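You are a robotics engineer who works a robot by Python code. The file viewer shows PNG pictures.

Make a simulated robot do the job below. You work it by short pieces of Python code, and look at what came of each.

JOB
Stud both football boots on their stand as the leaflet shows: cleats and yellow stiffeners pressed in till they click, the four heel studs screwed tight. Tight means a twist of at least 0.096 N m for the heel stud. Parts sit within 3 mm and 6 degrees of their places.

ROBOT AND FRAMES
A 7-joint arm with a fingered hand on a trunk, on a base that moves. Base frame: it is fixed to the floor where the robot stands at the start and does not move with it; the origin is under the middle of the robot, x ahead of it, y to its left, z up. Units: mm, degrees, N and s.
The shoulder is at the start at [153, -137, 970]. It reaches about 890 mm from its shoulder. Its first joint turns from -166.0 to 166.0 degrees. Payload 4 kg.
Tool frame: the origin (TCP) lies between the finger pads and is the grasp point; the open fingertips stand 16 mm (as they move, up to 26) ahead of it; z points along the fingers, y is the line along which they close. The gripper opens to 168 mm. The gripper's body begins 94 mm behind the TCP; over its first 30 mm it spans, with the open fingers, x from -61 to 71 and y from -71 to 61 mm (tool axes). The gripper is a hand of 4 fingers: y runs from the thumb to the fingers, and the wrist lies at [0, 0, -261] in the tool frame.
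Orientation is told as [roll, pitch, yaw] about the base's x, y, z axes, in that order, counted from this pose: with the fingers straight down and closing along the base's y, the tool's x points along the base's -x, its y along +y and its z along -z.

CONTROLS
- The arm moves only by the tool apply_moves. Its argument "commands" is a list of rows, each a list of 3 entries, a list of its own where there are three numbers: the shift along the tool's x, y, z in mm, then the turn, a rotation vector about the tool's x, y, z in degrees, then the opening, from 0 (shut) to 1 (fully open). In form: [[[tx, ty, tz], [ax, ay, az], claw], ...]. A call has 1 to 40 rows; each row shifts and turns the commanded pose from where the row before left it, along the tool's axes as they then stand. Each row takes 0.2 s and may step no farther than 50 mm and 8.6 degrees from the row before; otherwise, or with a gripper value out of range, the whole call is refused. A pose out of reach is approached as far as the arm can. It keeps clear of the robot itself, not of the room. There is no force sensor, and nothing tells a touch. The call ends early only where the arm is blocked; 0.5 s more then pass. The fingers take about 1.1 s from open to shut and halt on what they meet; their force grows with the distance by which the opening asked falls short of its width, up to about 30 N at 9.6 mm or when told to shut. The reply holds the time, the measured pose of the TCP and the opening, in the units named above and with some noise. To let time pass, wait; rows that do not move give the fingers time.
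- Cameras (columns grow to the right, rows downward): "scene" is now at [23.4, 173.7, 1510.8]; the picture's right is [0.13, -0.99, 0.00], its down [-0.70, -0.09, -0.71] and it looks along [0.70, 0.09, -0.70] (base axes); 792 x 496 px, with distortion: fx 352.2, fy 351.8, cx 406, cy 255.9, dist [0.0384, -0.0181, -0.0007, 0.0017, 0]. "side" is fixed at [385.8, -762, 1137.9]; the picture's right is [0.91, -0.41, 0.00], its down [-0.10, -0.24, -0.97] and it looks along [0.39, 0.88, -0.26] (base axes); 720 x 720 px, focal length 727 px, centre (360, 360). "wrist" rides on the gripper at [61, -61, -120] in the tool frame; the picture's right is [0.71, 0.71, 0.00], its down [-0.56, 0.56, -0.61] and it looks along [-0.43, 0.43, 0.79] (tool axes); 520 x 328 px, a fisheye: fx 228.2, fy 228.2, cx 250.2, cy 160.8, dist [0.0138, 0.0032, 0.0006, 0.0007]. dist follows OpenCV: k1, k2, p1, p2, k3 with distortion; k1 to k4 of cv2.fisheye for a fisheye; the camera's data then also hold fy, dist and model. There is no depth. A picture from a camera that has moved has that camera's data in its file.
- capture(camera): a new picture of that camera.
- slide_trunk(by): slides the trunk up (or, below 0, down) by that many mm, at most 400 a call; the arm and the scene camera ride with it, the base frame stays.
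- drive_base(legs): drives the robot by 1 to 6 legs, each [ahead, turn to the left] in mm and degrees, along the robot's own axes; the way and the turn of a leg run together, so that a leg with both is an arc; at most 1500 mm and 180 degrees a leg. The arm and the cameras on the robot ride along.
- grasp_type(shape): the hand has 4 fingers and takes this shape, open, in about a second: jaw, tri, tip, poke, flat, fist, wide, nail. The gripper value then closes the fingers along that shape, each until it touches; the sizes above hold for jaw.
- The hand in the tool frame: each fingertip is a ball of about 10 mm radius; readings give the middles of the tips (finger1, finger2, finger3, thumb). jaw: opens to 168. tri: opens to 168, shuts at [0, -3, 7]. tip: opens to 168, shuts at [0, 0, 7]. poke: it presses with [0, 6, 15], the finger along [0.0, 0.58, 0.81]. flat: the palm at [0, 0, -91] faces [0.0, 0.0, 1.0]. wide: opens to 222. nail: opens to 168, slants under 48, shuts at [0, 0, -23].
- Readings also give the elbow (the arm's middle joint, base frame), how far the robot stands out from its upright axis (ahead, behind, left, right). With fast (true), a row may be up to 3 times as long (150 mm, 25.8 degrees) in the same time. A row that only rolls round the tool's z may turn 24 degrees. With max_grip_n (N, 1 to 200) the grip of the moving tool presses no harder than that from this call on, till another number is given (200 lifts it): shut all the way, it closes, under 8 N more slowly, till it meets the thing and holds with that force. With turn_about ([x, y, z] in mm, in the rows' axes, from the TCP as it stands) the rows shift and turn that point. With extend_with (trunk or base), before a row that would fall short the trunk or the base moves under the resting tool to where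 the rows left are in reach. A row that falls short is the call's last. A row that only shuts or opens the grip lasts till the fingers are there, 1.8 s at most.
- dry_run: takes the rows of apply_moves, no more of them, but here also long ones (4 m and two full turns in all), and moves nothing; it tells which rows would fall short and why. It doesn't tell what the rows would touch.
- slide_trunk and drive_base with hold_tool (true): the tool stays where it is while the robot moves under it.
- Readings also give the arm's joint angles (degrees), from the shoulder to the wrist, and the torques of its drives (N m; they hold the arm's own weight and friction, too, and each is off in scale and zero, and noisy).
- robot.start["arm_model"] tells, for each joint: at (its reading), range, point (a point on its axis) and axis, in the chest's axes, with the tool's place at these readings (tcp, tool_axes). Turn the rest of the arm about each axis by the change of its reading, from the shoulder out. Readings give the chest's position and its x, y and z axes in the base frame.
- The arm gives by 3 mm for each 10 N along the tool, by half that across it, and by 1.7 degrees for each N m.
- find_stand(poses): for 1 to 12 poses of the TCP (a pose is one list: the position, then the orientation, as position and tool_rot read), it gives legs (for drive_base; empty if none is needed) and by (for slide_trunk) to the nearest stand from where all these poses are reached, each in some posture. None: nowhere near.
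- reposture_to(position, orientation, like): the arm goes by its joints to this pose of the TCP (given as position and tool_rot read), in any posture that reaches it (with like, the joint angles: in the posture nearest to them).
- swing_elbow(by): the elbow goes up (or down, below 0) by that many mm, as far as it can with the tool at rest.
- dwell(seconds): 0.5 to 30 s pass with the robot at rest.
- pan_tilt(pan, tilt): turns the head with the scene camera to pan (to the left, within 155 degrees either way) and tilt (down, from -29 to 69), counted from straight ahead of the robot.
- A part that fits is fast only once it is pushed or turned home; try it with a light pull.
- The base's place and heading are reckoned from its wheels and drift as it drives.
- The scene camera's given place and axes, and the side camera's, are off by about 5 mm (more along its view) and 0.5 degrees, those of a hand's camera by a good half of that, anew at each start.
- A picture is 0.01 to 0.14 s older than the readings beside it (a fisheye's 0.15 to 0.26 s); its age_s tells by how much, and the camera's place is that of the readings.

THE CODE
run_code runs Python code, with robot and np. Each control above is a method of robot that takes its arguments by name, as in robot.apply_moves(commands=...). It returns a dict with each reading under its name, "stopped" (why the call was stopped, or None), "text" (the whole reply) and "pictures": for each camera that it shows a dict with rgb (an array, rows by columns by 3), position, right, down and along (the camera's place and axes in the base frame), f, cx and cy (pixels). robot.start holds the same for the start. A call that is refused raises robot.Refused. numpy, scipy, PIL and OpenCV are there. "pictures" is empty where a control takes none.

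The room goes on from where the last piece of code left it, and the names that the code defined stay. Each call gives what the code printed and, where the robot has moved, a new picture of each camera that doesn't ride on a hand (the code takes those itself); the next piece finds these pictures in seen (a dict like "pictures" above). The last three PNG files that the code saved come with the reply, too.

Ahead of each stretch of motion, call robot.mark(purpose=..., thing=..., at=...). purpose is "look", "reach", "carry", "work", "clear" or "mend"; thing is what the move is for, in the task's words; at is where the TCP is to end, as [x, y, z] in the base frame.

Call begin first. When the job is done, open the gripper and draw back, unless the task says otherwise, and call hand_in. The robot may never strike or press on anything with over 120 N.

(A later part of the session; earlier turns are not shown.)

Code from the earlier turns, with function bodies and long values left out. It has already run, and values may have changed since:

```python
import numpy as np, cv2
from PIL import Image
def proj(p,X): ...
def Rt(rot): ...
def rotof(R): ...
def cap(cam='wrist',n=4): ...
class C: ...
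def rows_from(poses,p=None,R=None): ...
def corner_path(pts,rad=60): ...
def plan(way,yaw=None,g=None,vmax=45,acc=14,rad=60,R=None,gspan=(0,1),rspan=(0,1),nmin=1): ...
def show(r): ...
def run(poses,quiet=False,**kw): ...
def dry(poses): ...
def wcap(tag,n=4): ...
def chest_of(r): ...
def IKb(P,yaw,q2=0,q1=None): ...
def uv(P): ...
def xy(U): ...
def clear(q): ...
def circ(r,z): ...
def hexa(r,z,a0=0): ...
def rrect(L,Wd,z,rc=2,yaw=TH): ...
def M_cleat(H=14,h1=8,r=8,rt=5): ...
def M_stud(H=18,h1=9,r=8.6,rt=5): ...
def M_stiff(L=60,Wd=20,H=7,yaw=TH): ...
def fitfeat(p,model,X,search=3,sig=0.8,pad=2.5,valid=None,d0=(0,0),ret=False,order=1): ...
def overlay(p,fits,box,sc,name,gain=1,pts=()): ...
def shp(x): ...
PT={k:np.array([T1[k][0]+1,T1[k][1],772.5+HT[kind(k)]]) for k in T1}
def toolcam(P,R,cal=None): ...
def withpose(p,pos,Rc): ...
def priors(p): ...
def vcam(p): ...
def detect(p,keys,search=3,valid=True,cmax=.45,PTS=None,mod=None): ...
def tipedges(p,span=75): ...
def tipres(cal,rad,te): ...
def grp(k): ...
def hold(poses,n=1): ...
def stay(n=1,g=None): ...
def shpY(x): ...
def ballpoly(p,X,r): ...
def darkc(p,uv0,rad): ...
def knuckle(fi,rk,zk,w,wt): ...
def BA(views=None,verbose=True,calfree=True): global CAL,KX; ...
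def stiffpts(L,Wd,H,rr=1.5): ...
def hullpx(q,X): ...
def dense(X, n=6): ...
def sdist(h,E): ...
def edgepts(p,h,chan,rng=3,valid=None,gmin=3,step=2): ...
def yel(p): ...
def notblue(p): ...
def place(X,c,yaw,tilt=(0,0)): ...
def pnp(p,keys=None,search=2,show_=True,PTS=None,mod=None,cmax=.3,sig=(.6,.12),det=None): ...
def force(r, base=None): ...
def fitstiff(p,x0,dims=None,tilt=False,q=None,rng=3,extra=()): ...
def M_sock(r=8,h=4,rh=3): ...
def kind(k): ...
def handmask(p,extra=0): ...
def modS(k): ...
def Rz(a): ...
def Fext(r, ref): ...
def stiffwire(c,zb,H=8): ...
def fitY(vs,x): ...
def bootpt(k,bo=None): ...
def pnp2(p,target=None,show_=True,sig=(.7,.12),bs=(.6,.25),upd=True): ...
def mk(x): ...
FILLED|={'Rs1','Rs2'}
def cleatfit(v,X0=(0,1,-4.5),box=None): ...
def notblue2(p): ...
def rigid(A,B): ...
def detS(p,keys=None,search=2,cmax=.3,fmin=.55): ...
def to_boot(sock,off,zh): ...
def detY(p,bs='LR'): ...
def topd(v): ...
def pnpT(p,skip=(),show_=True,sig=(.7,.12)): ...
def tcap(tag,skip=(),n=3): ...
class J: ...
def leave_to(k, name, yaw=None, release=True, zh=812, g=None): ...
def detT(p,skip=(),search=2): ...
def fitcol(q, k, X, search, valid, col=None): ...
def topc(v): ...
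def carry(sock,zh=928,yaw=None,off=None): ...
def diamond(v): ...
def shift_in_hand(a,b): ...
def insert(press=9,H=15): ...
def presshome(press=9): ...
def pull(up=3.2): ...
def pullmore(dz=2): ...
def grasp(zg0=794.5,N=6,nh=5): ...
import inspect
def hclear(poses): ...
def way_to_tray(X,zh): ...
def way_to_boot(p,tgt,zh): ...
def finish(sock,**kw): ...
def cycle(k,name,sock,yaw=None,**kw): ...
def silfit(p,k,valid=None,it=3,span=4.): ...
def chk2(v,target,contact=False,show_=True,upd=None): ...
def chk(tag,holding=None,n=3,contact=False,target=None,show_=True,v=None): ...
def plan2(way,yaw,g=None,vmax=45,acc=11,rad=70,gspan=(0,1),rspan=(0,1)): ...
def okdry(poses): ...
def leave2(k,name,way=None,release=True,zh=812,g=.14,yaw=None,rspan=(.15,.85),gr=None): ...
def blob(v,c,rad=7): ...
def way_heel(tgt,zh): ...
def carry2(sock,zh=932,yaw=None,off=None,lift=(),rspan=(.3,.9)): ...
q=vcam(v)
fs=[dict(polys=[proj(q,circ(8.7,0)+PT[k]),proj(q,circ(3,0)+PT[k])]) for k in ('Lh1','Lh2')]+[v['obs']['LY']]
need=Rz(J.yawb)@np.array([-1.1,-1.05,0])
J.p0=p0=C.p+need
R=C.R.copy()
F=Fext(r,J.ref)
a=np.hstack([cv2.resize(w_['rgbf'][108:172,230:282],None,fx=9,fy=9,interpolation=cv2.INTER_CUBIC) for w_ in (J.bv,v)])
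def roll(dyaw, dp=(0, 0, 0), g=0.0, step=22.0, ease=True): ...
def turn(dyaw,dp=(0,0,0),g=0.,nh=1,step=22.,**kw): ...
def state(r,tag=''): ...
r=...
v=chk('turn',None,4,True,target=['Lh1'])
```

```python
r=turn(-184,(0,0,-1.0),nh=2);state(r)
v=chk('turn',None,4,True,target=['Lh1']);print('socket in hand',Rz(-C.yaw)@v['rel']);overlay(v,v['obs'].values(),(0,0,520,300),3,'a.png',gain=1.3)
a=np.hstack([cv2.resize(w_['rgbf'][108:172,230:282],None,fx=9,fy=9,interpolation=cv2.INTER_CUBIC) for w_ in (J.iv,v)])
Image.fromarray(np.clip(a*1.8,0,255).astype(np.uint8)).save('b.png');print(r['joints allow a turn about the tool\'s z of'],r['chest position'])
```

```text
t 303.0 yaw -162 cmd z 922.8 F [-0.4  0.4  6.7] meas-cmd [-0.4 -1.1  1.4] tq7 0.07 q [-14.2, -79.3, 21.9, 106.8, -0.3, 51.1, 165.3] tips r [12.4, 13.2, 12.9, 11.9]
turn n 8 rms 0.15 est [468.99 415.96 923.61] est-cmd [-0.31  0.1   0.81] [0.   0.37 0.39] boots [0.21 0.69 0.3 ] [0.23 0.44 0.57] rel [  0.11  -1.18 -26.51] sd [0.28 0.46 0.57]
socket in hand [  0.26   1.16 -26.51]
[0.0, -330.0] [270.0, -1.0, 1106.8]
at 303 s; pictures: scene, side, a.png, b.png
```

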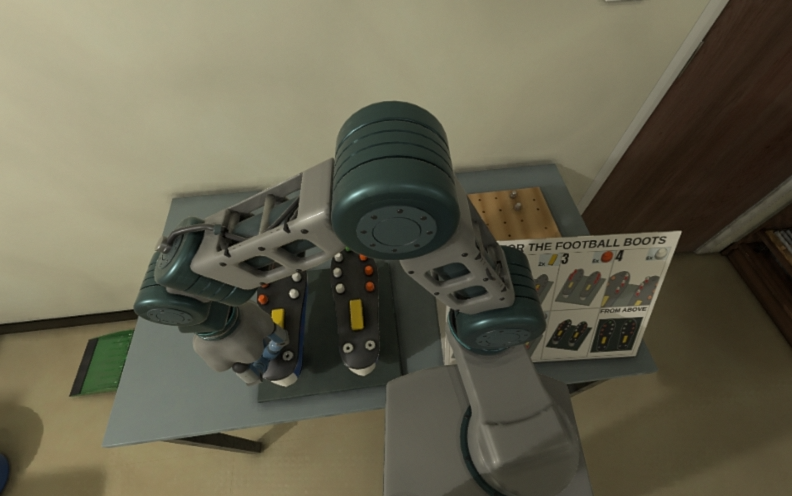

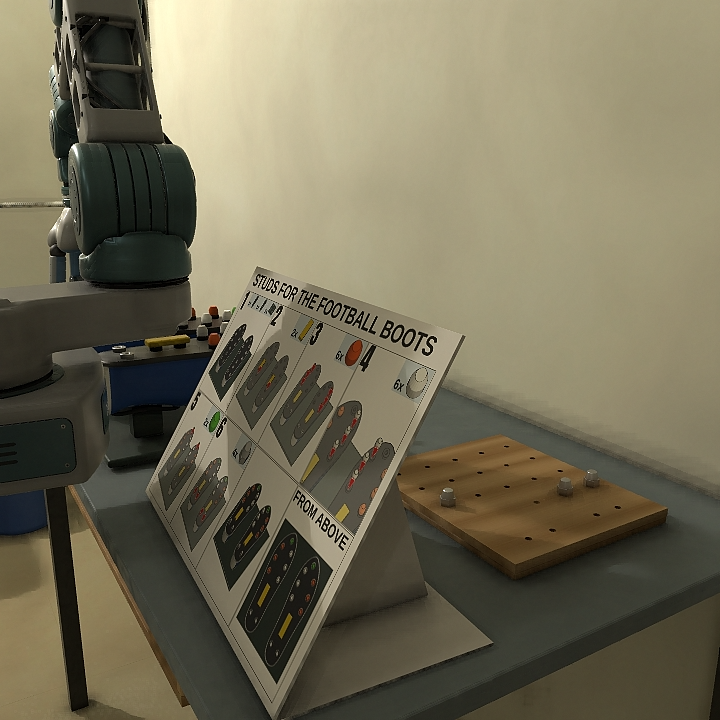

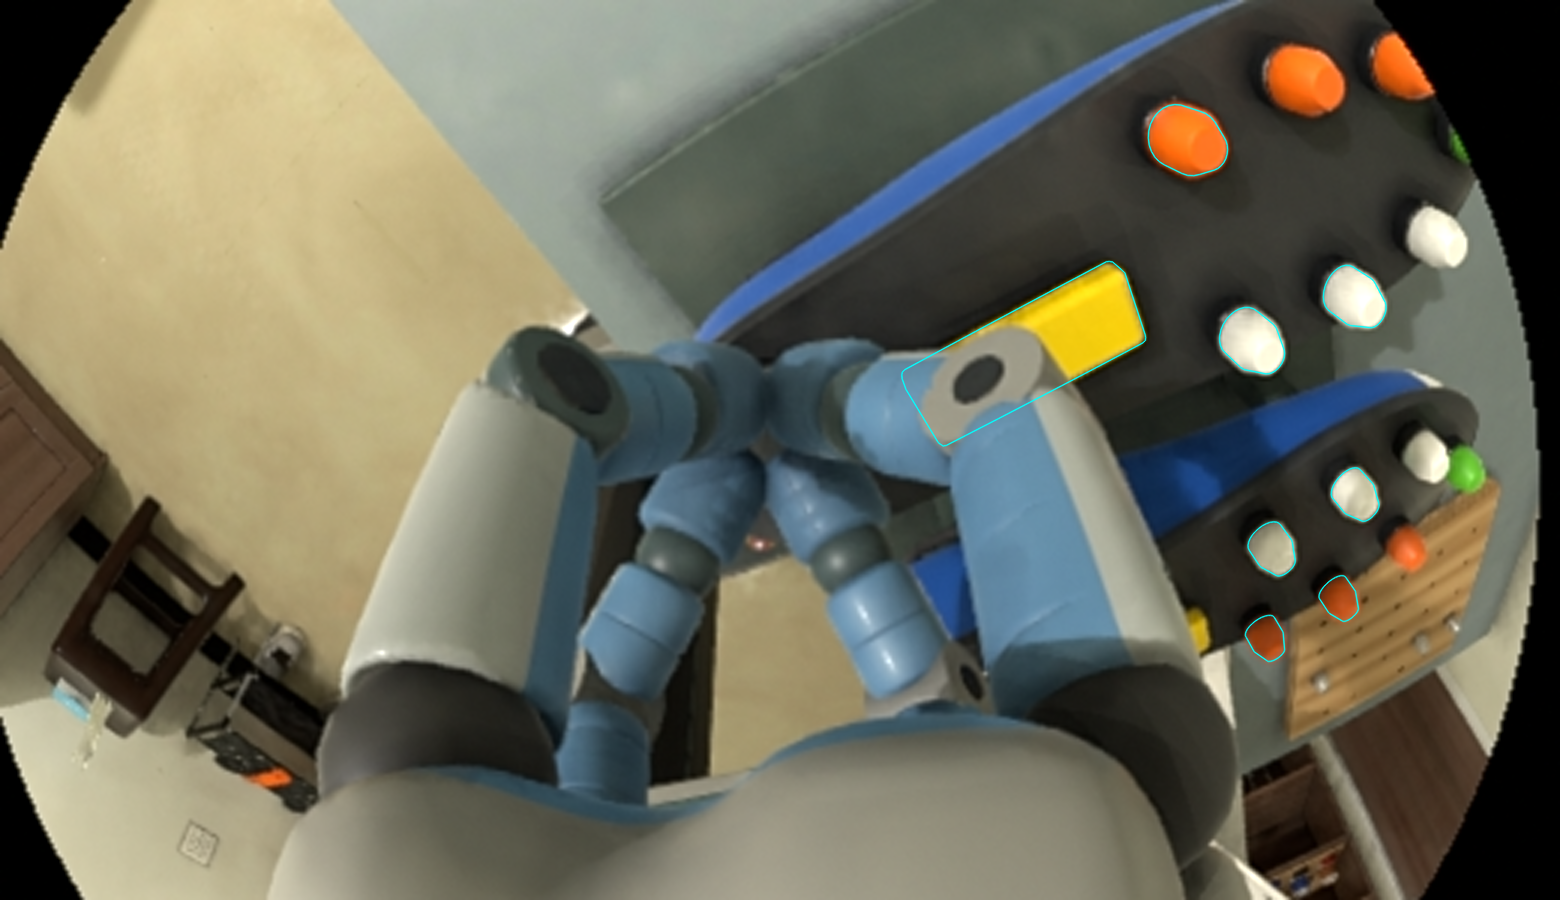

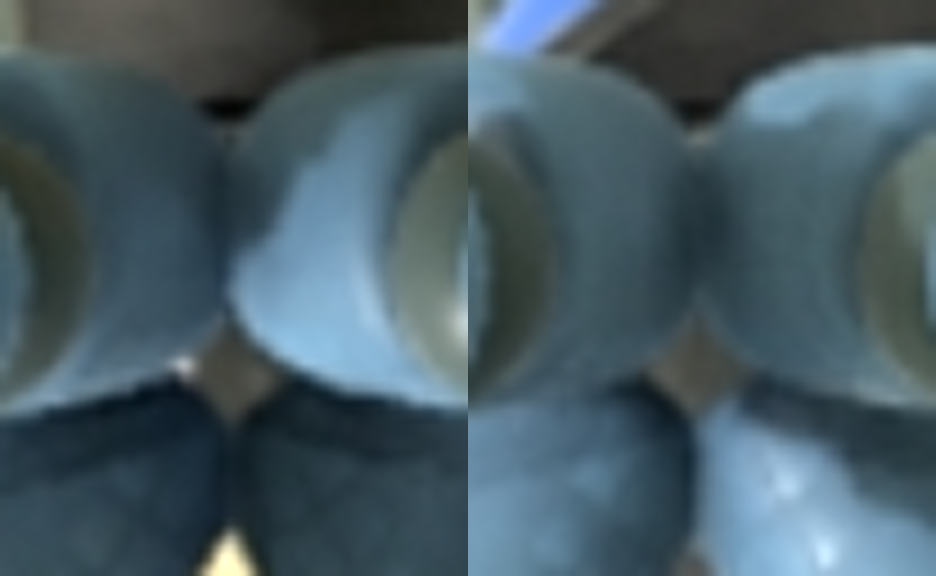

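```python
J.tv=v;p=C.p.copy();R=C.R.copy()
robot.mark(purpose='work',thing='heel stud (light pull)',at=(p+[0,0,4.5]).tolist())
r=run(hold([(p+[0,0,2.5],R,0.),(p+[0,0,4.5],R,0.)],2),quiet=True);state(r)
v=chk('pull',None,4,True,target=['Lh1']);print('socket in hand',Rz(-C.yaw)@v['rel'],{j:(v['obs'][j]['uv']-J.tv['obs'][j]['uv']).round(1).tolist() for j in v['obs'] if j in J.tv['obs']})
a=np.hstack([cv2.resize(w_['rgbf'][108:172,230:282],None,fx=9,fy=9,interpolation=cv2.INTER_CUBIC) for w_ in (J.tv,v)])
Image.fromarray(np.clip(a*1.8,0,255).astype(np.uint8)).save('b.png')
```

```text
t 304.3 yaw -162 cmd z 927.3 F [ 0.5 -0.2 -0.1] meas-cmd [ 0.6 -1.6  0.5] tq7 0.05 q [-14.2, -79.2, 21.4, 106.8, -0.3, 51.7, 165.2] tips r [12.4, 13.2, 12.9, 11.9]
pull n 8 rms 0.14 est [468.42 415.25 926.76] est-cmd [-0.88 -0.6  -0.54] [-0.05  0.19  0.21] boots [0.33 0.3  0.52] [0.54 0.63 0.72] rel [  0.78  -1.34 -29.66] sd [0.28 0.44 0.55]
socket in hand [ -0.33   1.51 -29.66] {'LY': [-0.7, -2.5], 'Lo1': [-2.2, -2.3], 'Ro1': [-0.0, -3.3], 'Ro2': [-0.1, -3.4], 'Li2': [-2.3, -3.8], 'Li1': [-1.8, -3.4], 'Ri2': [-1.0, -3.9], 'Ri1': [-0.8, -3.7]}
at 304 s; pictures: scene, side, b.png
```

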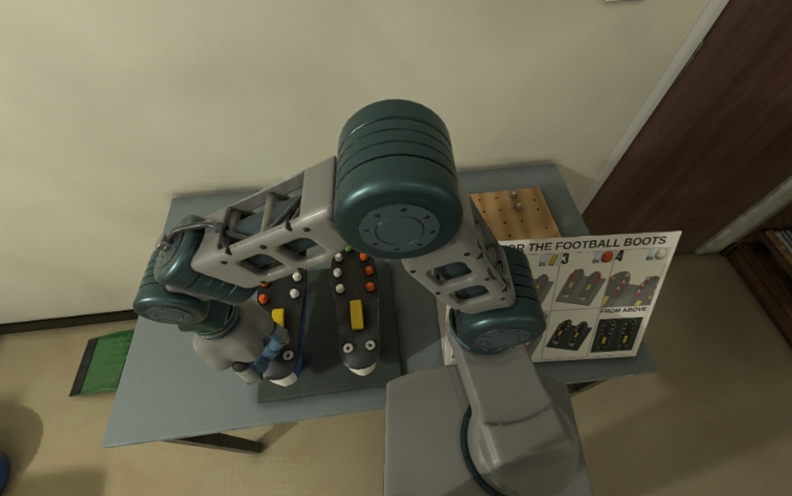

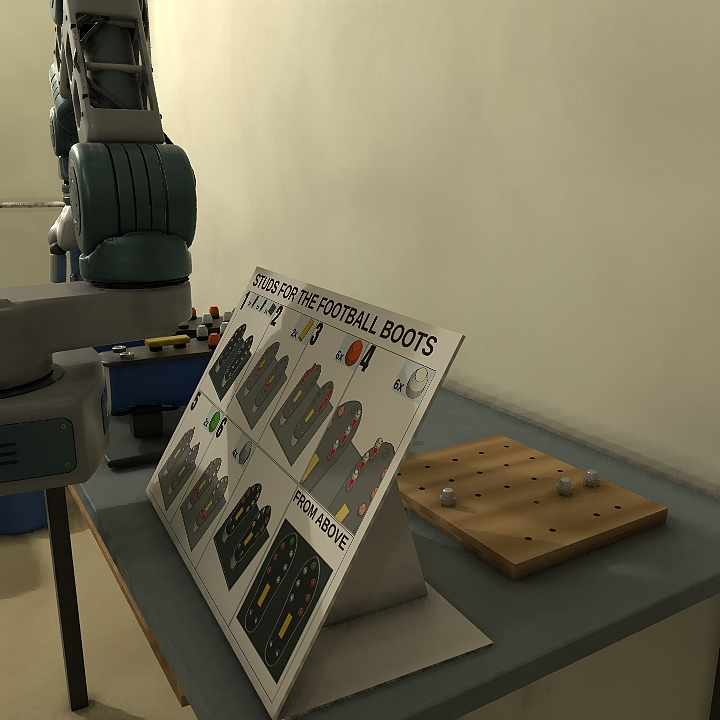

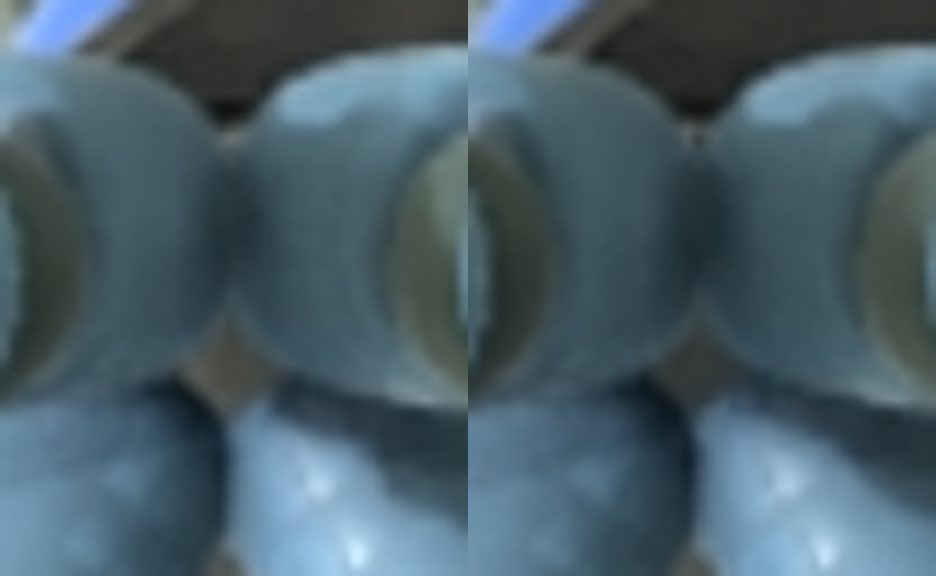

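```python
J.pv2=v
out=[]
for w_ in (J.bv,J.iv,J.tv,J.pv2):
    q=vcam(w_);bo=w_['bo'];X=bootpt('Lh1',bo);sc=14;x0,y0=240,104
    im=np.clip((np.clip(cv2.resize(w_['rgbf'][y0:y0+56,x0:x0+32],None,fx=sc,fy=sc,interpolation=cv2.INTER_CUBIC),0,None)/110)**.8*255,0,255).astype(np.uint8).copy()
    for pl,col in ((circ(8.7,0)+X,(0,255,255)),(circ(8.7,-5)+X,(0,160,255)),(circ(2.6,0)+X,(0,255,255))):
        u=(proj(q,pl)-[x0,y0]+.5)*sc
        for a in u: cv2.circle(im,tuple(a.round().astype(int)),1,col,-1)
    P,R=w_['est'];S=P+R@np.array([1.0,.3,0])
    for pl in (circ(8,-23.2)+S,circ(5.3,-5.2)+S):
        u=(proj(q,pl)-[x0,y0]+.5)*sc
        for a in u: cv2.circle(im,tuple(a.round().astype(int)),1,(255,60,60),-1)
    out.append(im)
Image.fromarray(np.hstack(out)).save('b.png')
```

```text
at 304 s; pictures: b.png
```

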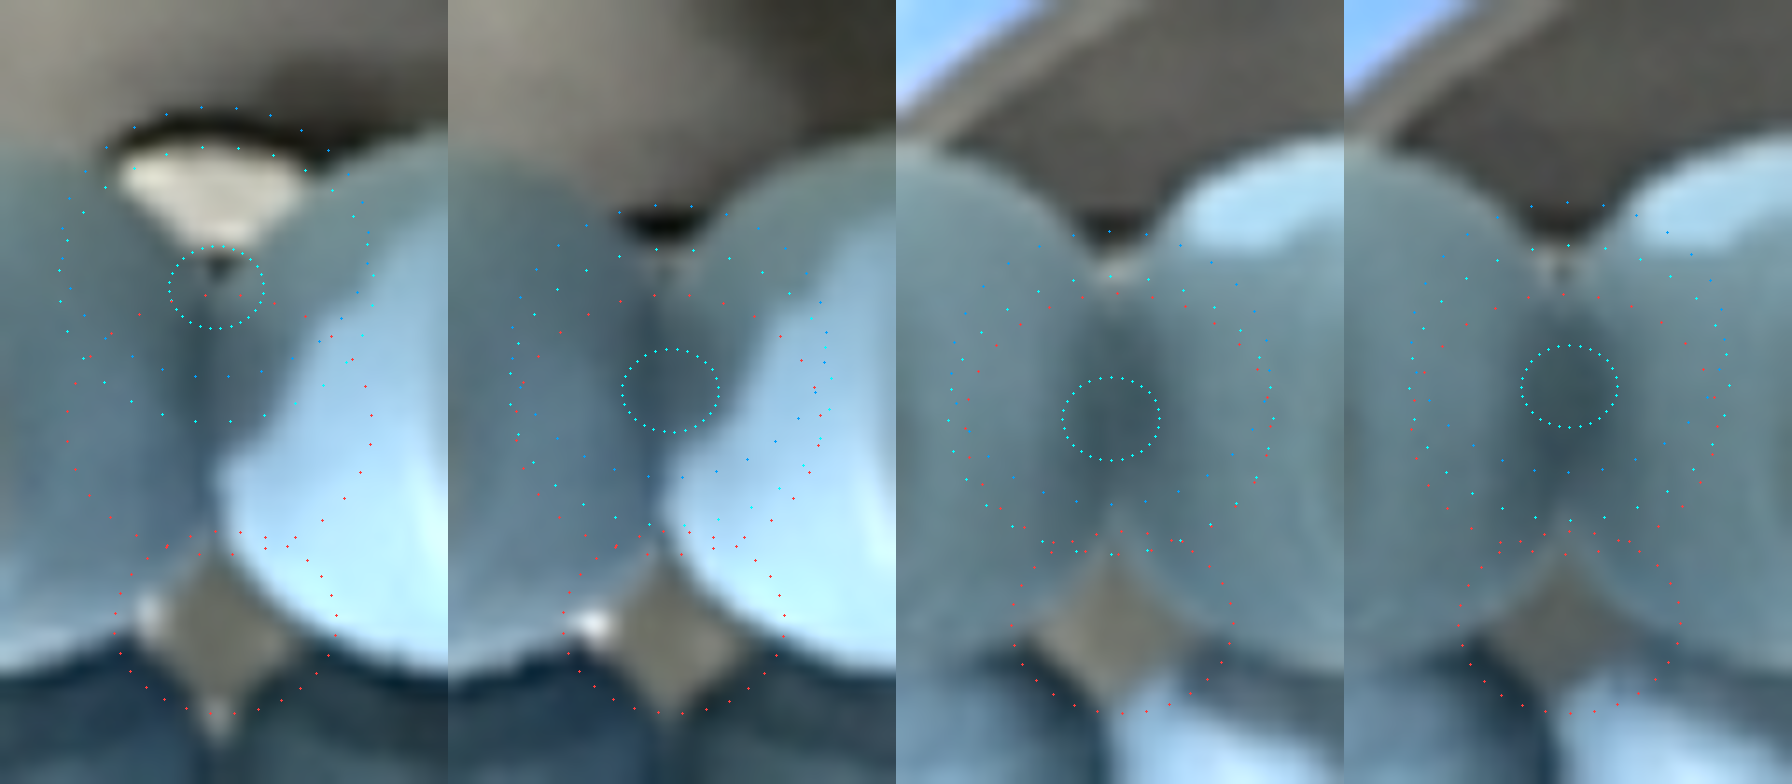

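```python
p=C.p.copy();R=C.R.copy();D0=cap('side',6);S0=cap('scene',6)
robot.mark(purpose='work',thing='heel stud (light pull)',at=(p+[0,0,2.5]).tolist())
r=run(hold([(p+[0,0,2.5],R,0.)],3),quiet=True);state(r)
v=chk('pull',None,4,True,target=['Lh1']);print('socket in hand',Rz(-C.yaw)@v['rel'],{j:(v['obs'][j]['uv']-J.pv2['obs'][j]['uv']).round(1).tolist() for j in v['obs'] if j in J.pv2['obs']})
def strip(vs,sock,name='b.png',sc=12):
    out=[]
    for w_ in vs:
        q=vcam(w_);X=bootpt(sock,w_['bo']);x0,y0=236,100
        im=np.clip((np.clip(cv2.resize(w_['rgbf'][y0:y0+64,x0:x0+40],None,fx=sc,fy=sc,interpolation=cv2.INTER_CUBIC),0,None)/120)**.8*255,0,255).astype(np.uint8).copy()
        for a in (proj(q,circ(8.7,0)+X)-[x0,y0]+.5)*sc: cv2.circle(im,tuple(a.round().astype(int)),1,(0,255,255),-1)
        out.append(im)
    Image.fromarray(np.hstack(out)).save(name)
strip([J.tv,J.pv2,v],'Lh1');J.pv3=v
D1=cap('side',6);a=cv2.resize(D1['rgbf'][290:380,90:250],None,fx=5,fy=5,interpolation=cv2.INTER_CUBIC);b=cv2.resize(D0['rgbf'][290:380,90:250],None,fx=5,fy=5,interpolation=cv2.INTER_CUBIC)
Image.fromarray(np.clip(np.hstack([a*2,128+(a-b)*4]),0,255).astype(np.uint8)).save('a.png')
```

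```text
t 305.6 yaw -162 cmd z 929.8 F [ 0.1 -0.3  0.3] meas-cmd [ 0.  -1.   0.9] tq7 0.05 q [-14.3, -79.2, 21.1, 106.6, -0.3, 52.1, 165.3] tips r [13.0, 13.2, 12.9, 11.9]
pull n 8 rms 0.20 est [467.99 415.49 929.02] est-cmd [-1.31 -0.37 -0.78] [-0.03  0.19  0.19] boots [0.02 0.   0.56] [0.84 0.8  0.72] rel [  0.89  -1.94 -31.92] sd [0.3  0.47 0.6 ]
socket in hand [ -0.25   2.12 -31.92] {'LY': [-0.6, -0.6], 'Lo1': [-1.7, -0.3], 'Ro1': [-0.2, -1.6], 'Ro2': [-0.4, -1.5], 'Li2': [-1.7, -0.7], 'Li1': [-1.3, -0.7], 'Ri2': [-0.6, -1.6], 'Ri1': [-0.4, -1.7]}
at 306 s; pictures: scene, side, b.png, a.png
```

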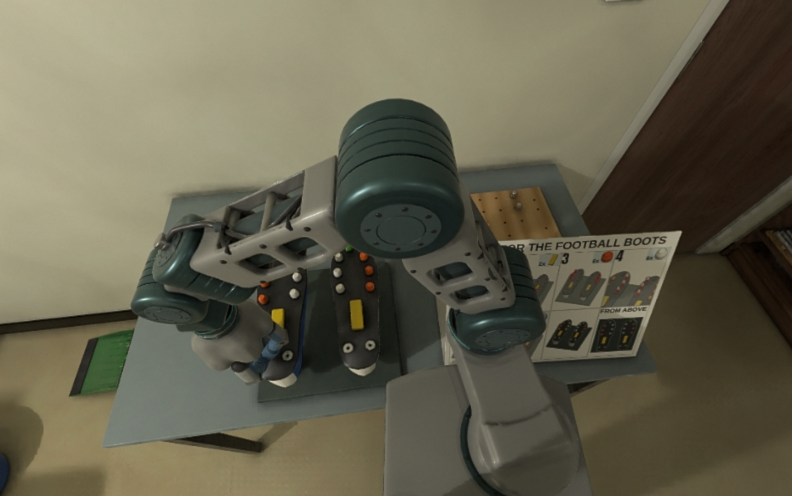

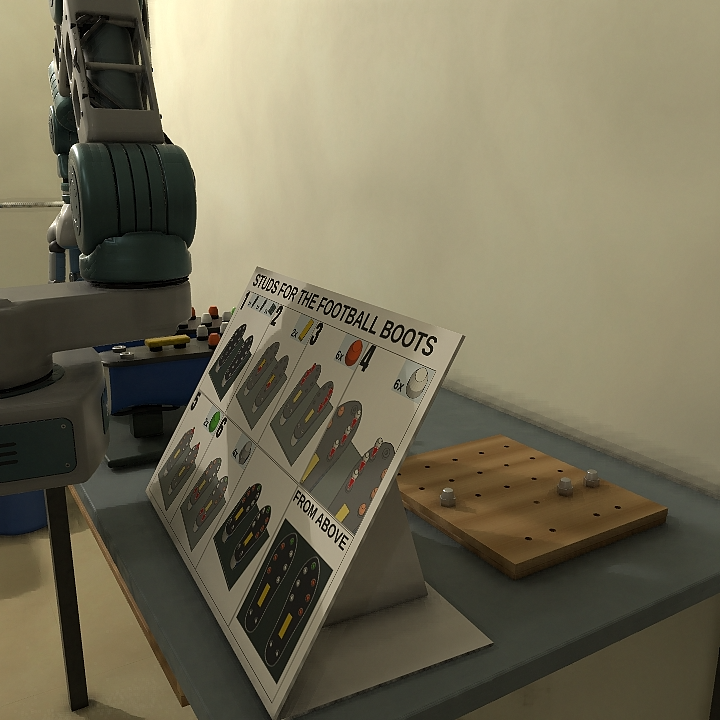

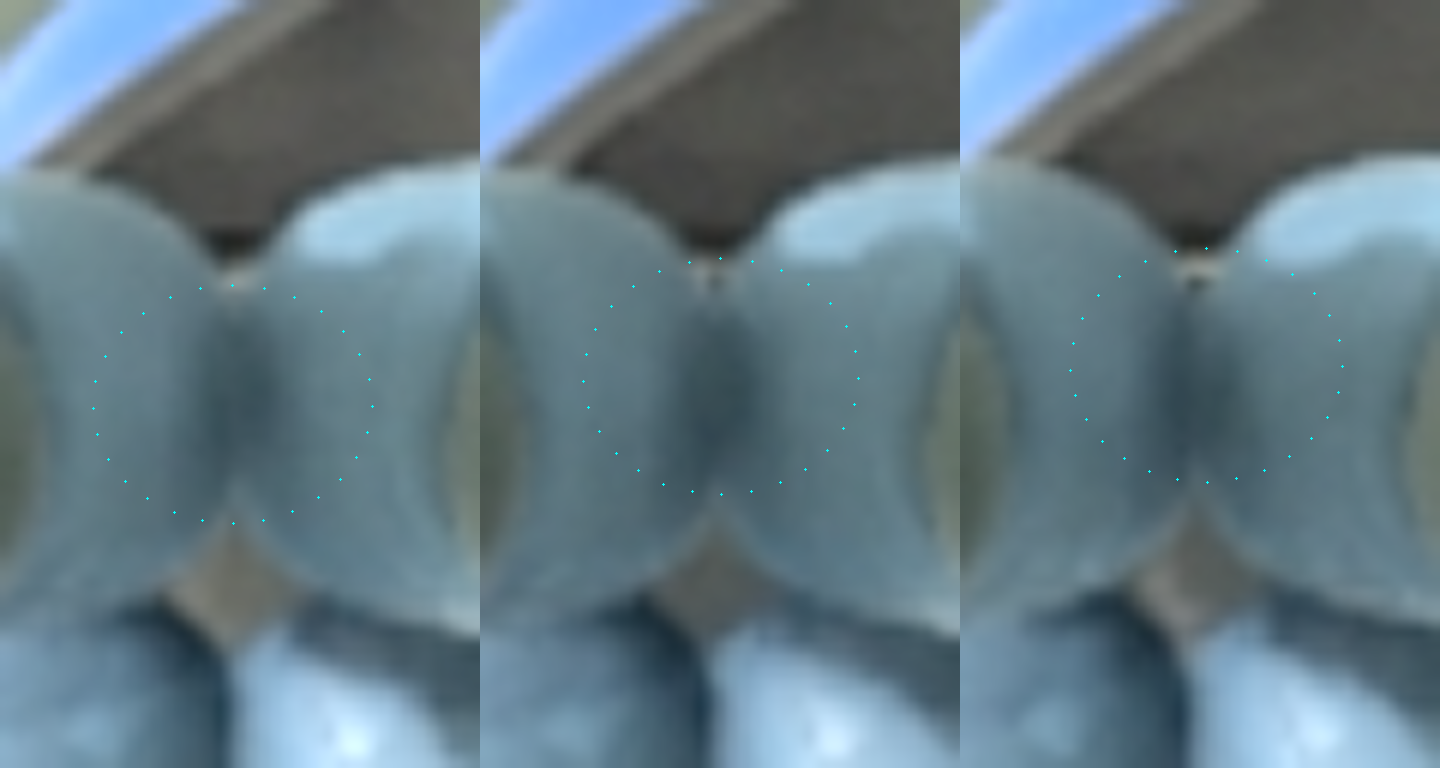

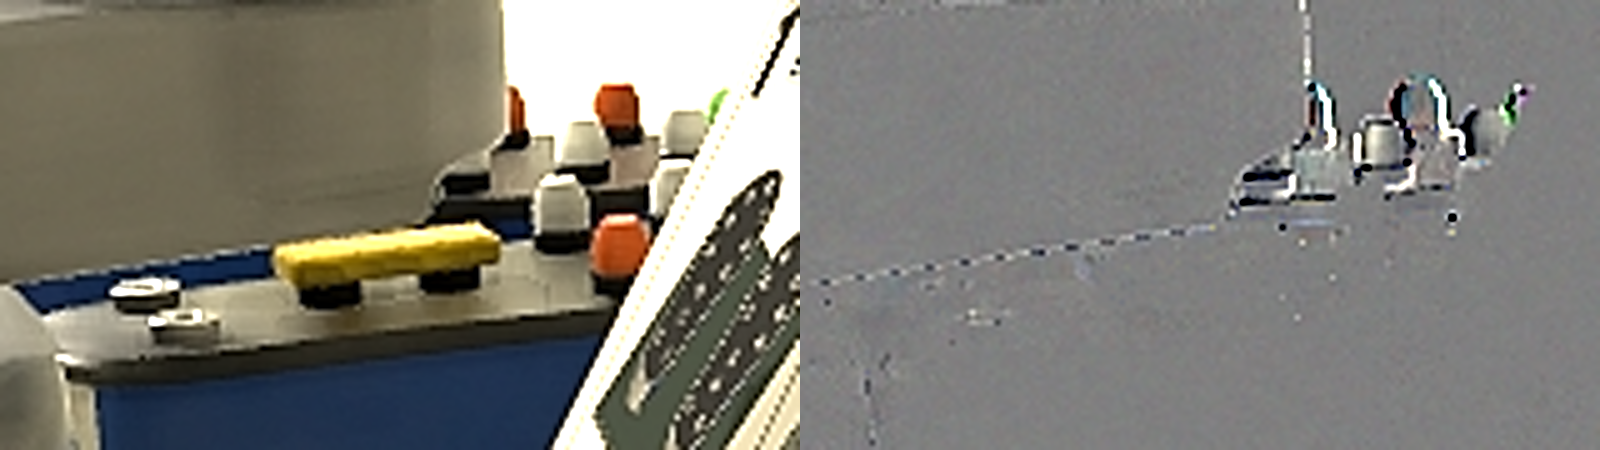

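```python
p=C.p.copy();R=C.R.copy();GW=.125
robot.mark(purpose='work',thing='heel stud',at=[float(p[0]),float(p[1]),924.5])
r=run([(np.r_[p[:2],z],R,0.) for z in (927,924.6,924.4)]+[(np.r_[p[:2],924.4],R,GW)],quiet=True);state(r,'open')
def windback(ztop,zend,yaw1,g=GW,dxy=(0,0),nh=2):
    Pp=roll(yaw1-C.yaw,(dxy[0],dxy[1],0),g,step=23.5);n=len(Pp);z0=C.p[2]
    zz=[z0+(ztop-z0)*.7]+[ztop]*(n-2)+[(ztop+zend)/2]
    Pp=[(np.r_[p_[:2],z],R_,g_) for (p_,R_,g_),z in zip(Pp,zz)];Pp+=[(np.r_[Pp[-1][0][:2],zend],Pp[-1][1],g)]*nh
    r=run(Pp,quiet=True);C.yaw=yaw1;return r
r=windback(928,928,168);state(r,'back');J.ref2=r
FILLED.add('Lh1')
v=chk('back',None,5,False,target=['Lh1']);print('socket in hand',Rz(-C.yaw)@v['rel']);J.wv=v
def studview(v,sock,hs=(0,),name='b.png',box=(228,96,284,166),sc=13):
    q=vcam(v);X=bootpt(sock,v['bo']);x0,y0,x1,y1=box
    im=np.clip((np.clip(cv2.resize(v['rgbf'][y0:y1,x0:x1],None,fx=sc,fy=sc,interpolation=cv2.INTER_CUBIC),0,None)/130)**.8*255,0,255).astype(np.uint8);im2=im.copy()
    for pl,col in [(circ(8.7,0)+X,(0,255,255))]+[(circ(5.3,18+h)+X,(255,60,60)) for h in hs]:
        for a in (proj(q,pl)-[x0,y0]+.5)*sc: cv2.circle(im2,tuple(a.round().astype(int)),2,col,-1)
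    Image.fromarray(np.hstack([im,im2])).save(name)
studview(v,'Lh1',(0,4));overlay(v,v['obs'].values(),(0,0,520,260),3,'a.png',gain=1.3)
```

```text
open t 307.3 yaw -162 cmd z 924.4 F [ 0.2 -0.2  0.9] meas-cmd [ 0.9 -1.3  0.9] tq7 0.04 q [-14.3, -79.2, 21.8, 106.9, -0.3, 51.2, 165.3] tips r [19.6, 19.2, 19.9, 20.0]
Traceback (most recent call last):
  File "code116", line 9, in <module>
    r=windback(928,928,168);state(r,'back');J.ref2=r
  File "code116", line 8, in windback
    r=run(Pp,quiet=True);C.yaw=yaw1;return r
  File "code9", line 40, in run
    r=robot.apply_moves(commands=rows,**kw)
Refused: row 1 steps farther than a row can; nothing moved
at 307 s; pictures: scene, side
```

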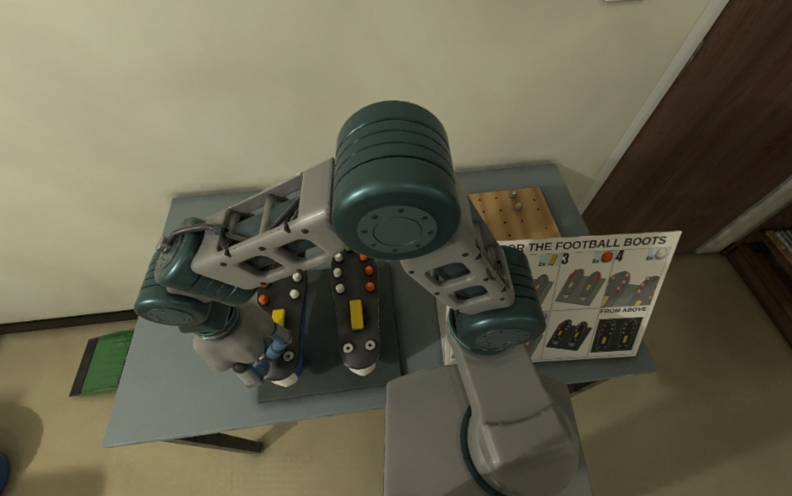

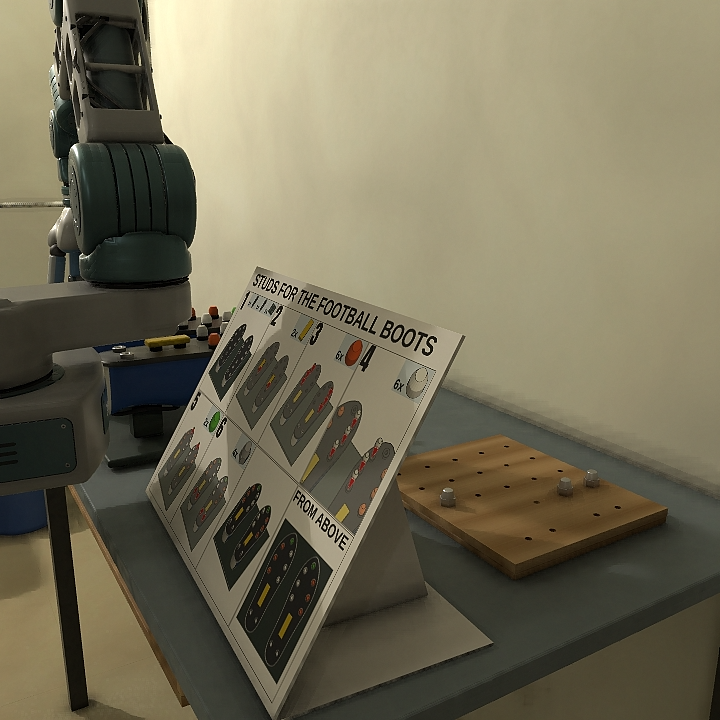

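```python
FILLED.add('Lh1')
v0=chk('open',None,5,False,target=['Lh1']);print('socket in hand',Rz(-C.yaw)@v0['rel'])
def windposes(ztop,zend,yaw1,g=GW,dxy=(0,0),nh=2):
    s=np.sign(yaw1-C.yaw);y0=C.yaw+8.4*s;y1=yaw1-8.4*s;n=int(np.ceil(abs(y1-y0)/23.8));p=C.p
    Pp=[(np.r_[p[:2],ztop],Rt([0,0,y]),g) for y in np.linspace(y0,y1,n+1)]
    return Pp+[(np.r_[p[:2]+dxy,zend],Rt([0,0,yaw1]),g)]*(1+nh)
def windback(ztop,zend,yaw1,**kw):
    r=run(windposes(ztop,zend,yaw1,**kw),quiet=True);C.yaw=yaw1;return r
r=windback(927,927,168);state(r,'back');J.ref2=r
v=chk('back',None,5,False,target=['Lh1']);print('socket in hand',Rz(-C.yaw)@v['rel']);J.wv=v
def studview(v,sock,hs=(0,),box=(228,96,284,166),sc=12):
    q=vcam(v);X=bootpt(sock,v['bo']);x0,y0,x1,y1=box
    im=np.clip((np.clip(cv2.resize(v['rgbf'][y0:y1,x0:x1],None,fx=sc,fy=sc,interpolation=cv2.INTER_CUBIC),0,None)/130)**.8*255,0,255).astype(np.uint8);im2=im.copy()
    for pl,col in [(circ(8.7,0)+X,(0,255,255))]+[(circ(5.3,18+h)+X,(255,60,60) if i==0 else (255,255,0)) for i,h in enumerate(hs)]:
        for a in (proj(q,pl)-[x0,y0]+.5)*sc: cv2.circle(im2,tuple(a.round().astype(int)),2,col,-1)
    return im2
Image.fromarray(np.hstack([studview(v0,'Lh1',(0,4)),studview(v,'Lh1',(0,4))])).save('b.png');overlay(v,v['obs'].values(),(0,0,520,260),3,'a.png',gain=1.3)
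```

```text
open n 8 rms 0.12 est [468.89 415.3  923.83] est-cmd [-0.41 -0.56 -0.57] [0.03 0.19 0.1 ] boots [0.02 0.24 0.42] [1.1  0.74 0.69] rel [ -0.    -1.23 -26.73] sd [0.25 0.42 0.45]
socket in hand [  0.38   1.17 -26.73]
back t 311.0 yaw 168 cmd z 927.0 F [ 0.3 -0.3  0.6] meas-cmd [-1.   0.   0.6] tq7 0.09 q [-10.3, -83.7, 23.5, 102.7, 0.0, 54.0, -164.8] tips r [19.9, 19.2, 19.9, 20.0]
back n 3 rms 0.07 est [468.47 415.92 926.96] est-cmd [-0.82  0.07 -0.04] [-0.04  0.02  0.22] boots [-0.14  0.3   0.42] [1.38 0.68 0.71] rel [  0.25  -1.79 -29.86] sd [0.23 0.47 0.46]
socket in hand [ -0.62   1.7  -29.86]
at 311 s; pictures: scene, side, b.png, a.png
```

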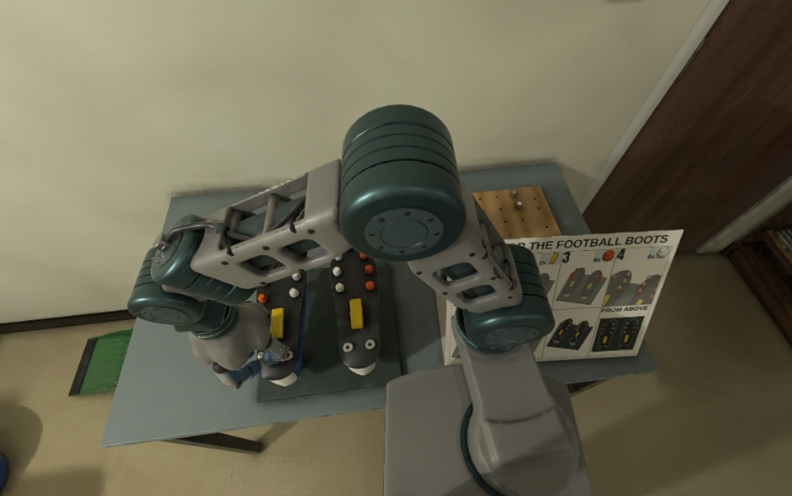

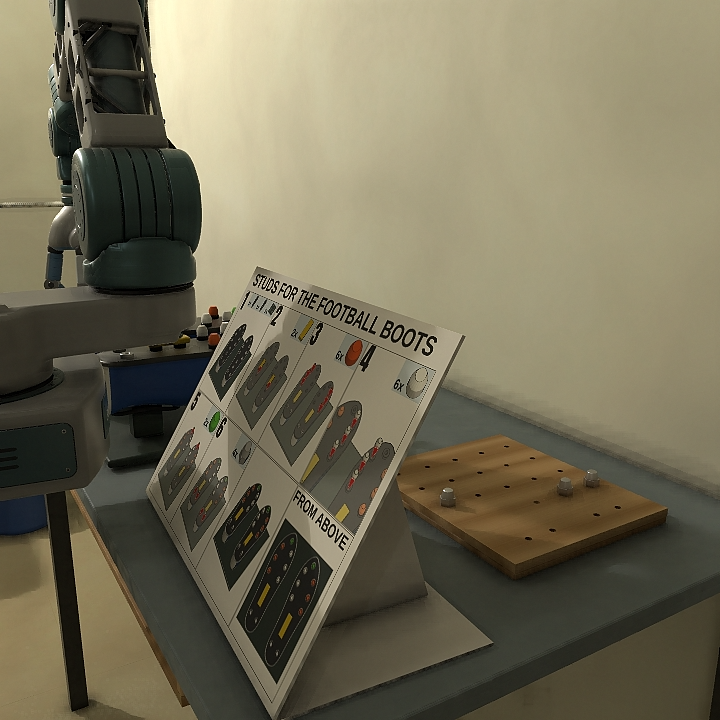

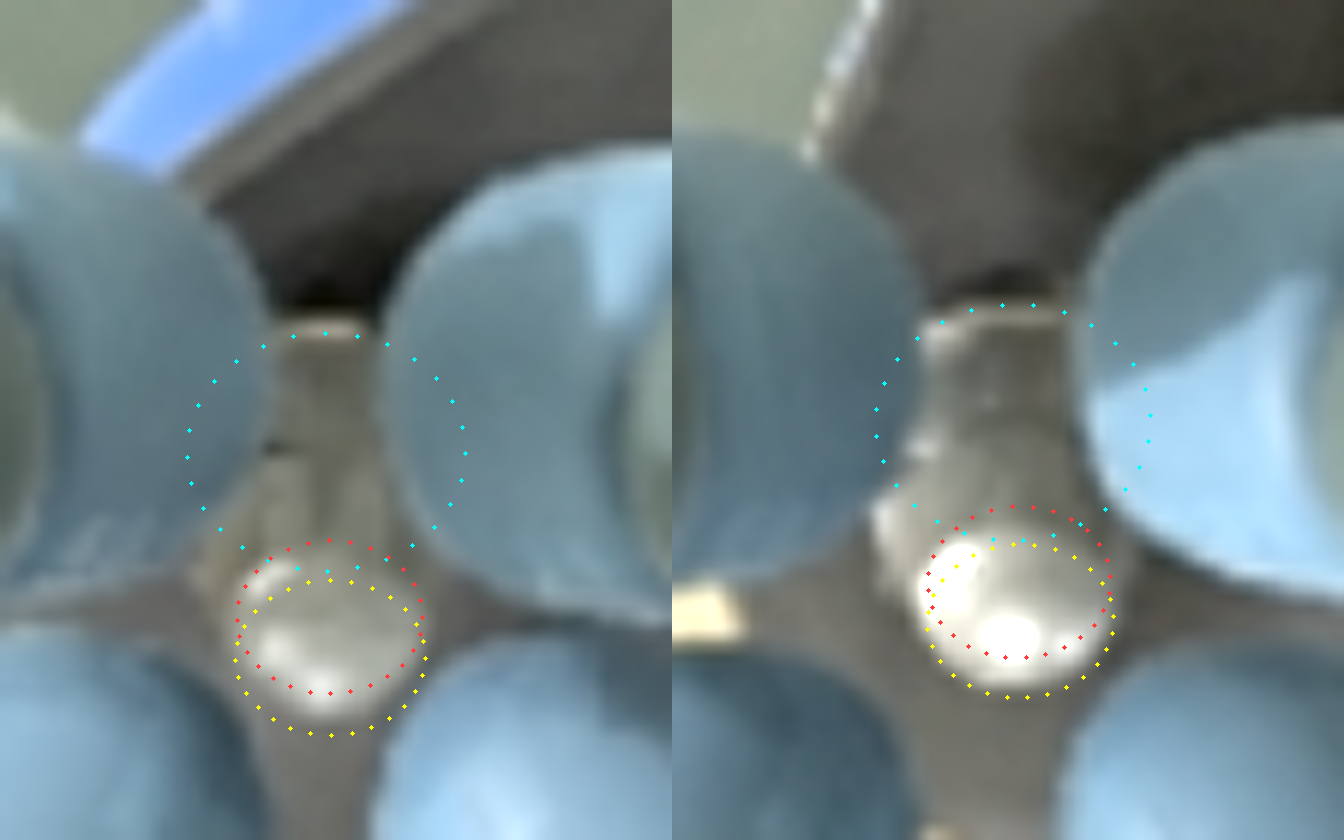

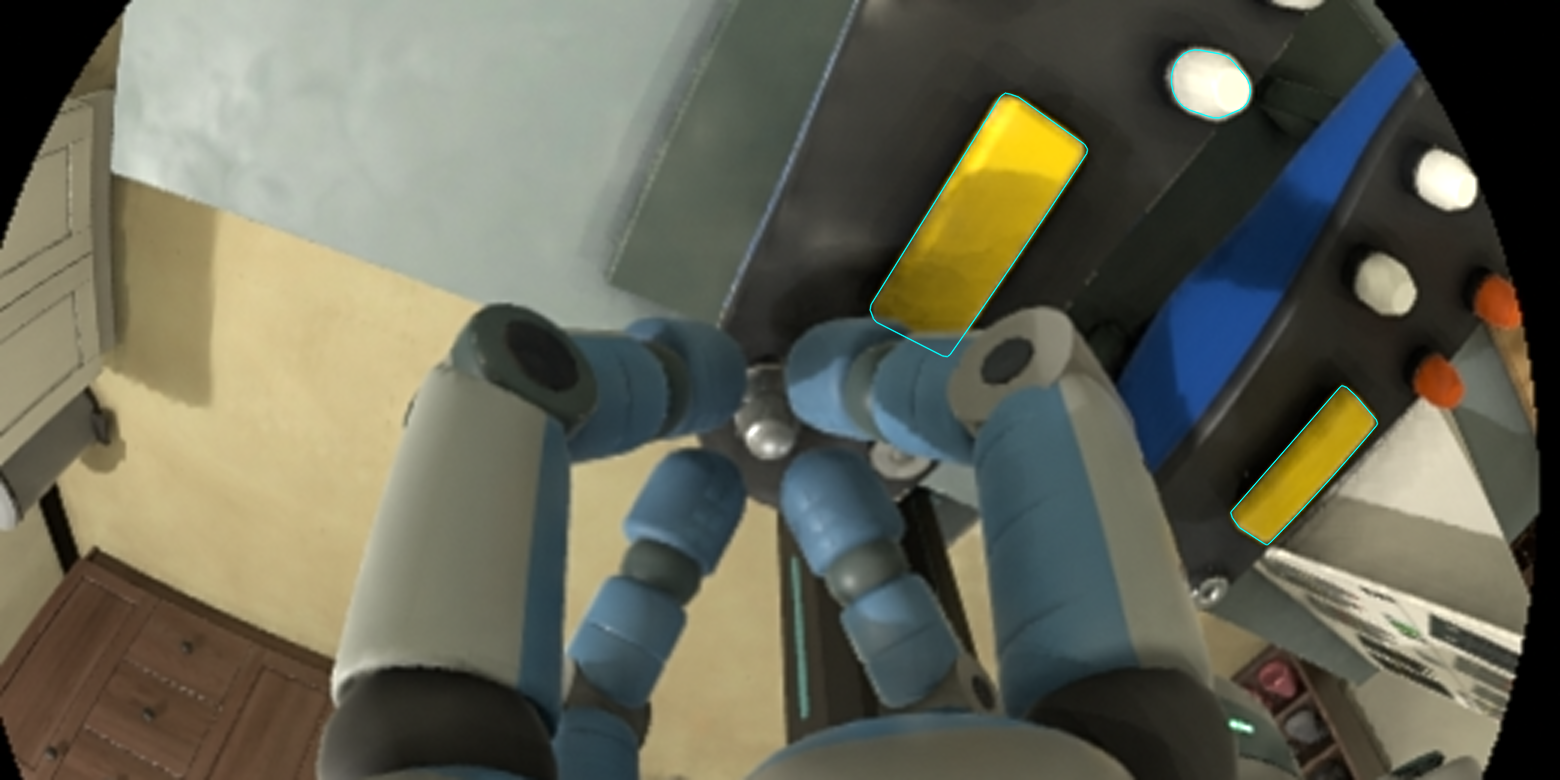

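```python
def regrip(z,dxy=(0,0),N=8,nh=3):
    p=np.r_[C.p[:2]+dxy,z];R=C.R.copy();z0=C.p[2]
    Pp=([(np.r_[p[:2],(z0+z)/2],R,C.g)] if z0-z>2.5 else [])+[(p,R,C.g)]+[(p,R,0.)]*nh
    return run(Pp,quiet=True,max_grip_n=N)
robot.mark(purpose='work',thing='heel stud',at=[float(C.p[0]-.7),float(C.p[1]-1),920.5])
r=regrip(920.6,(-.7,-1.0));state(r,'grip')
for i in range(3):
    r=turn(-110,(0,0,-.35),nh=1);state(r)
    if abs(r['joint torques'][6]-.04)>.11: break
v=chk('turn',None,4,True,target=['Lh1']);print('socket in hand',Rz(-C.yaw)@v['rel']);Image.fromarray(studview(v,'Lh1',(0,2))).save('b.png')
```

```text
grip t 312.8 yaw 168 cmd z 920.6 F [ 0.3 -0.4  0.9] meas-cmd [0.4 0.1 1.5] tq7 0.04 q [-10.2, -83.8, 24.1, 103.2, 0.0, 52.9, -164.5] tips r [16.0, 16.1, 15.1, 14.4]
 t 314.6 yaw 58 cmd z 920.2 F [ 0.9 -0.5  4. ] meas-cmd [ 0.1 -0.3  2. ] tq7 0.02 q [-13.7, -80.2, 22.0, 106.3, 0.1, 51.7, -54.5] tips r [14.6, 14.5, 15.1, 14.4]
 t 316.1 yaw -52 cmd z 919.9 F [ 0.6 -1.8  4.5] meas-cmd [ 0.1 -0.2  1.4] tq7 0.06 q [-13.5, -80.6, 22.4, 106.1, 0.2, 51.6, 55.4] tips r [15.4, 14.5, 15.1, 13.5]
 t 317.7 yaw -162 cmd z 919.5 F [-0.3 -0.9  7.1] meas-cmd [ 0.3 -0.2  1.6] tq7 0.07 q [-15.9, -77.5, 20.8, 108.2, -0.4, 50.8, 165.7] tips r [14.4, 13.6, 14.4, 13.5]
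turn n 8 rms 0.13 est [468.87 415.86 920.44] est-cmd [0.27 1.01 0.89] [-0.01  0.3   1.2 ] boots [-0.01 -0.13 -0.14] [1.13 0.81 0.61] rel [  0.06  -1.   -23.34] sd [0.28 0.47 0.53]
socket in hand [  0.26   0.97 -23.34]
at 318 s; pictures: scene, side, b.png
```

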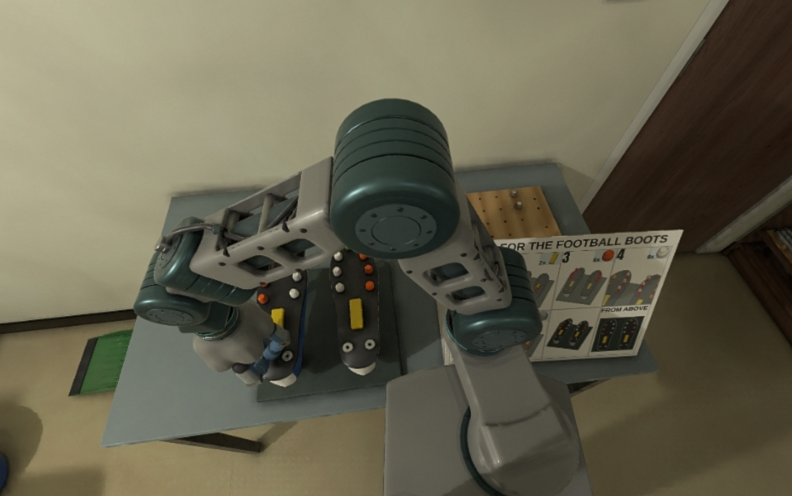

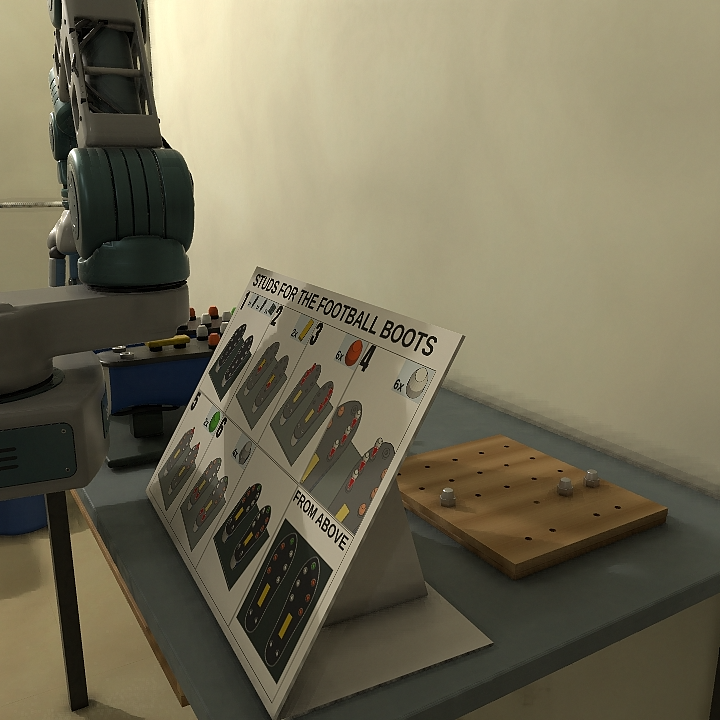

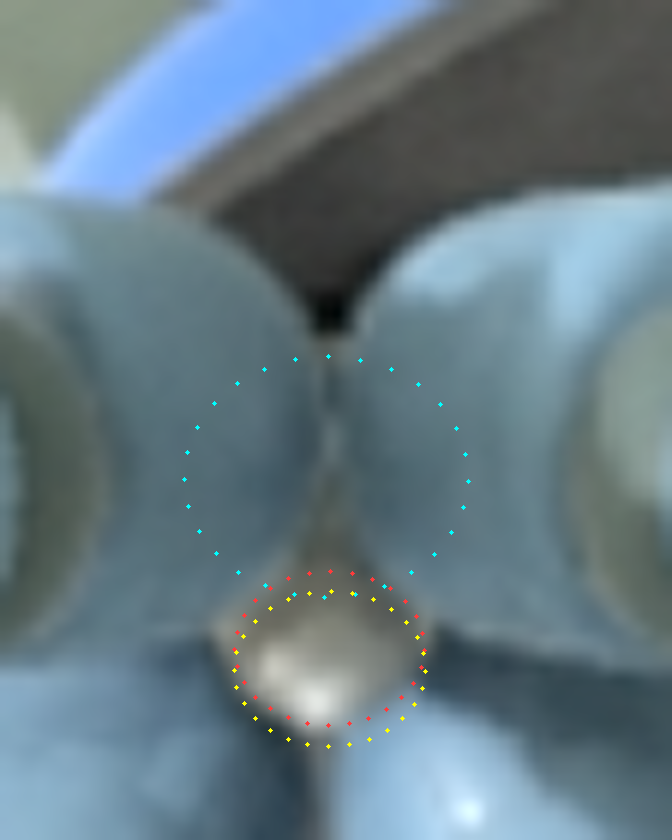

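```python
def rewind(ztop,zend,yaw1=168,dxy=(0,0),up=1.5,nh=2):
    p=C.p.copy();R=C.R.copy();first=[(p+[0,0,up],R,0.)] if up else []
    first+=[(p+[0,0,up],R,GW)];C.p=first[-1][0];Pp=first+windposes(ztop,zend,yaw1,dxy=dxy,nh=nh);C.p=p
    r=run(Pp,quiet=True);C.yaw=yaw1;return r
r=rewind(923.5,923.5);state(r,'back')
v=chk('back',None,6,False,target=['Lh1']);print('socket in hand',Rz(-C.yaw)@v['rel'])
Image.fromarray(np.hstack([studview(J.wv,'Lh1',(0,2)),studview(v,'Lh1',(0,2))])).save('b.png');J.wv2=v
```

```text
back t 322.1 yaw 168 cmd z 923.5 F [ 0.  -0.2  0.7] meas-cmd [1.5 0.  1.2] tq7 0.08 q [-12.5, -81.4, 22.2, 105.3, 0.0, 52.3, -164.9] tips r [18.9, 20.6, 20.5, 20.0]
back n 3 rms 0.18 est [469.11 415.57 924.03] est-cmd [0.51 0.72 0.53] [0.12 0.02 0.2 ] boots [-0.26 -0.12  0.17] [1.65 0.68 0.72] rel [ -0.47  -1.33 -26.93] sd [0.24 0.51 0.47]
socket in hand [  0.19   1.4  -26.93]
at 322 s; pictures: scene, side, b.png
```

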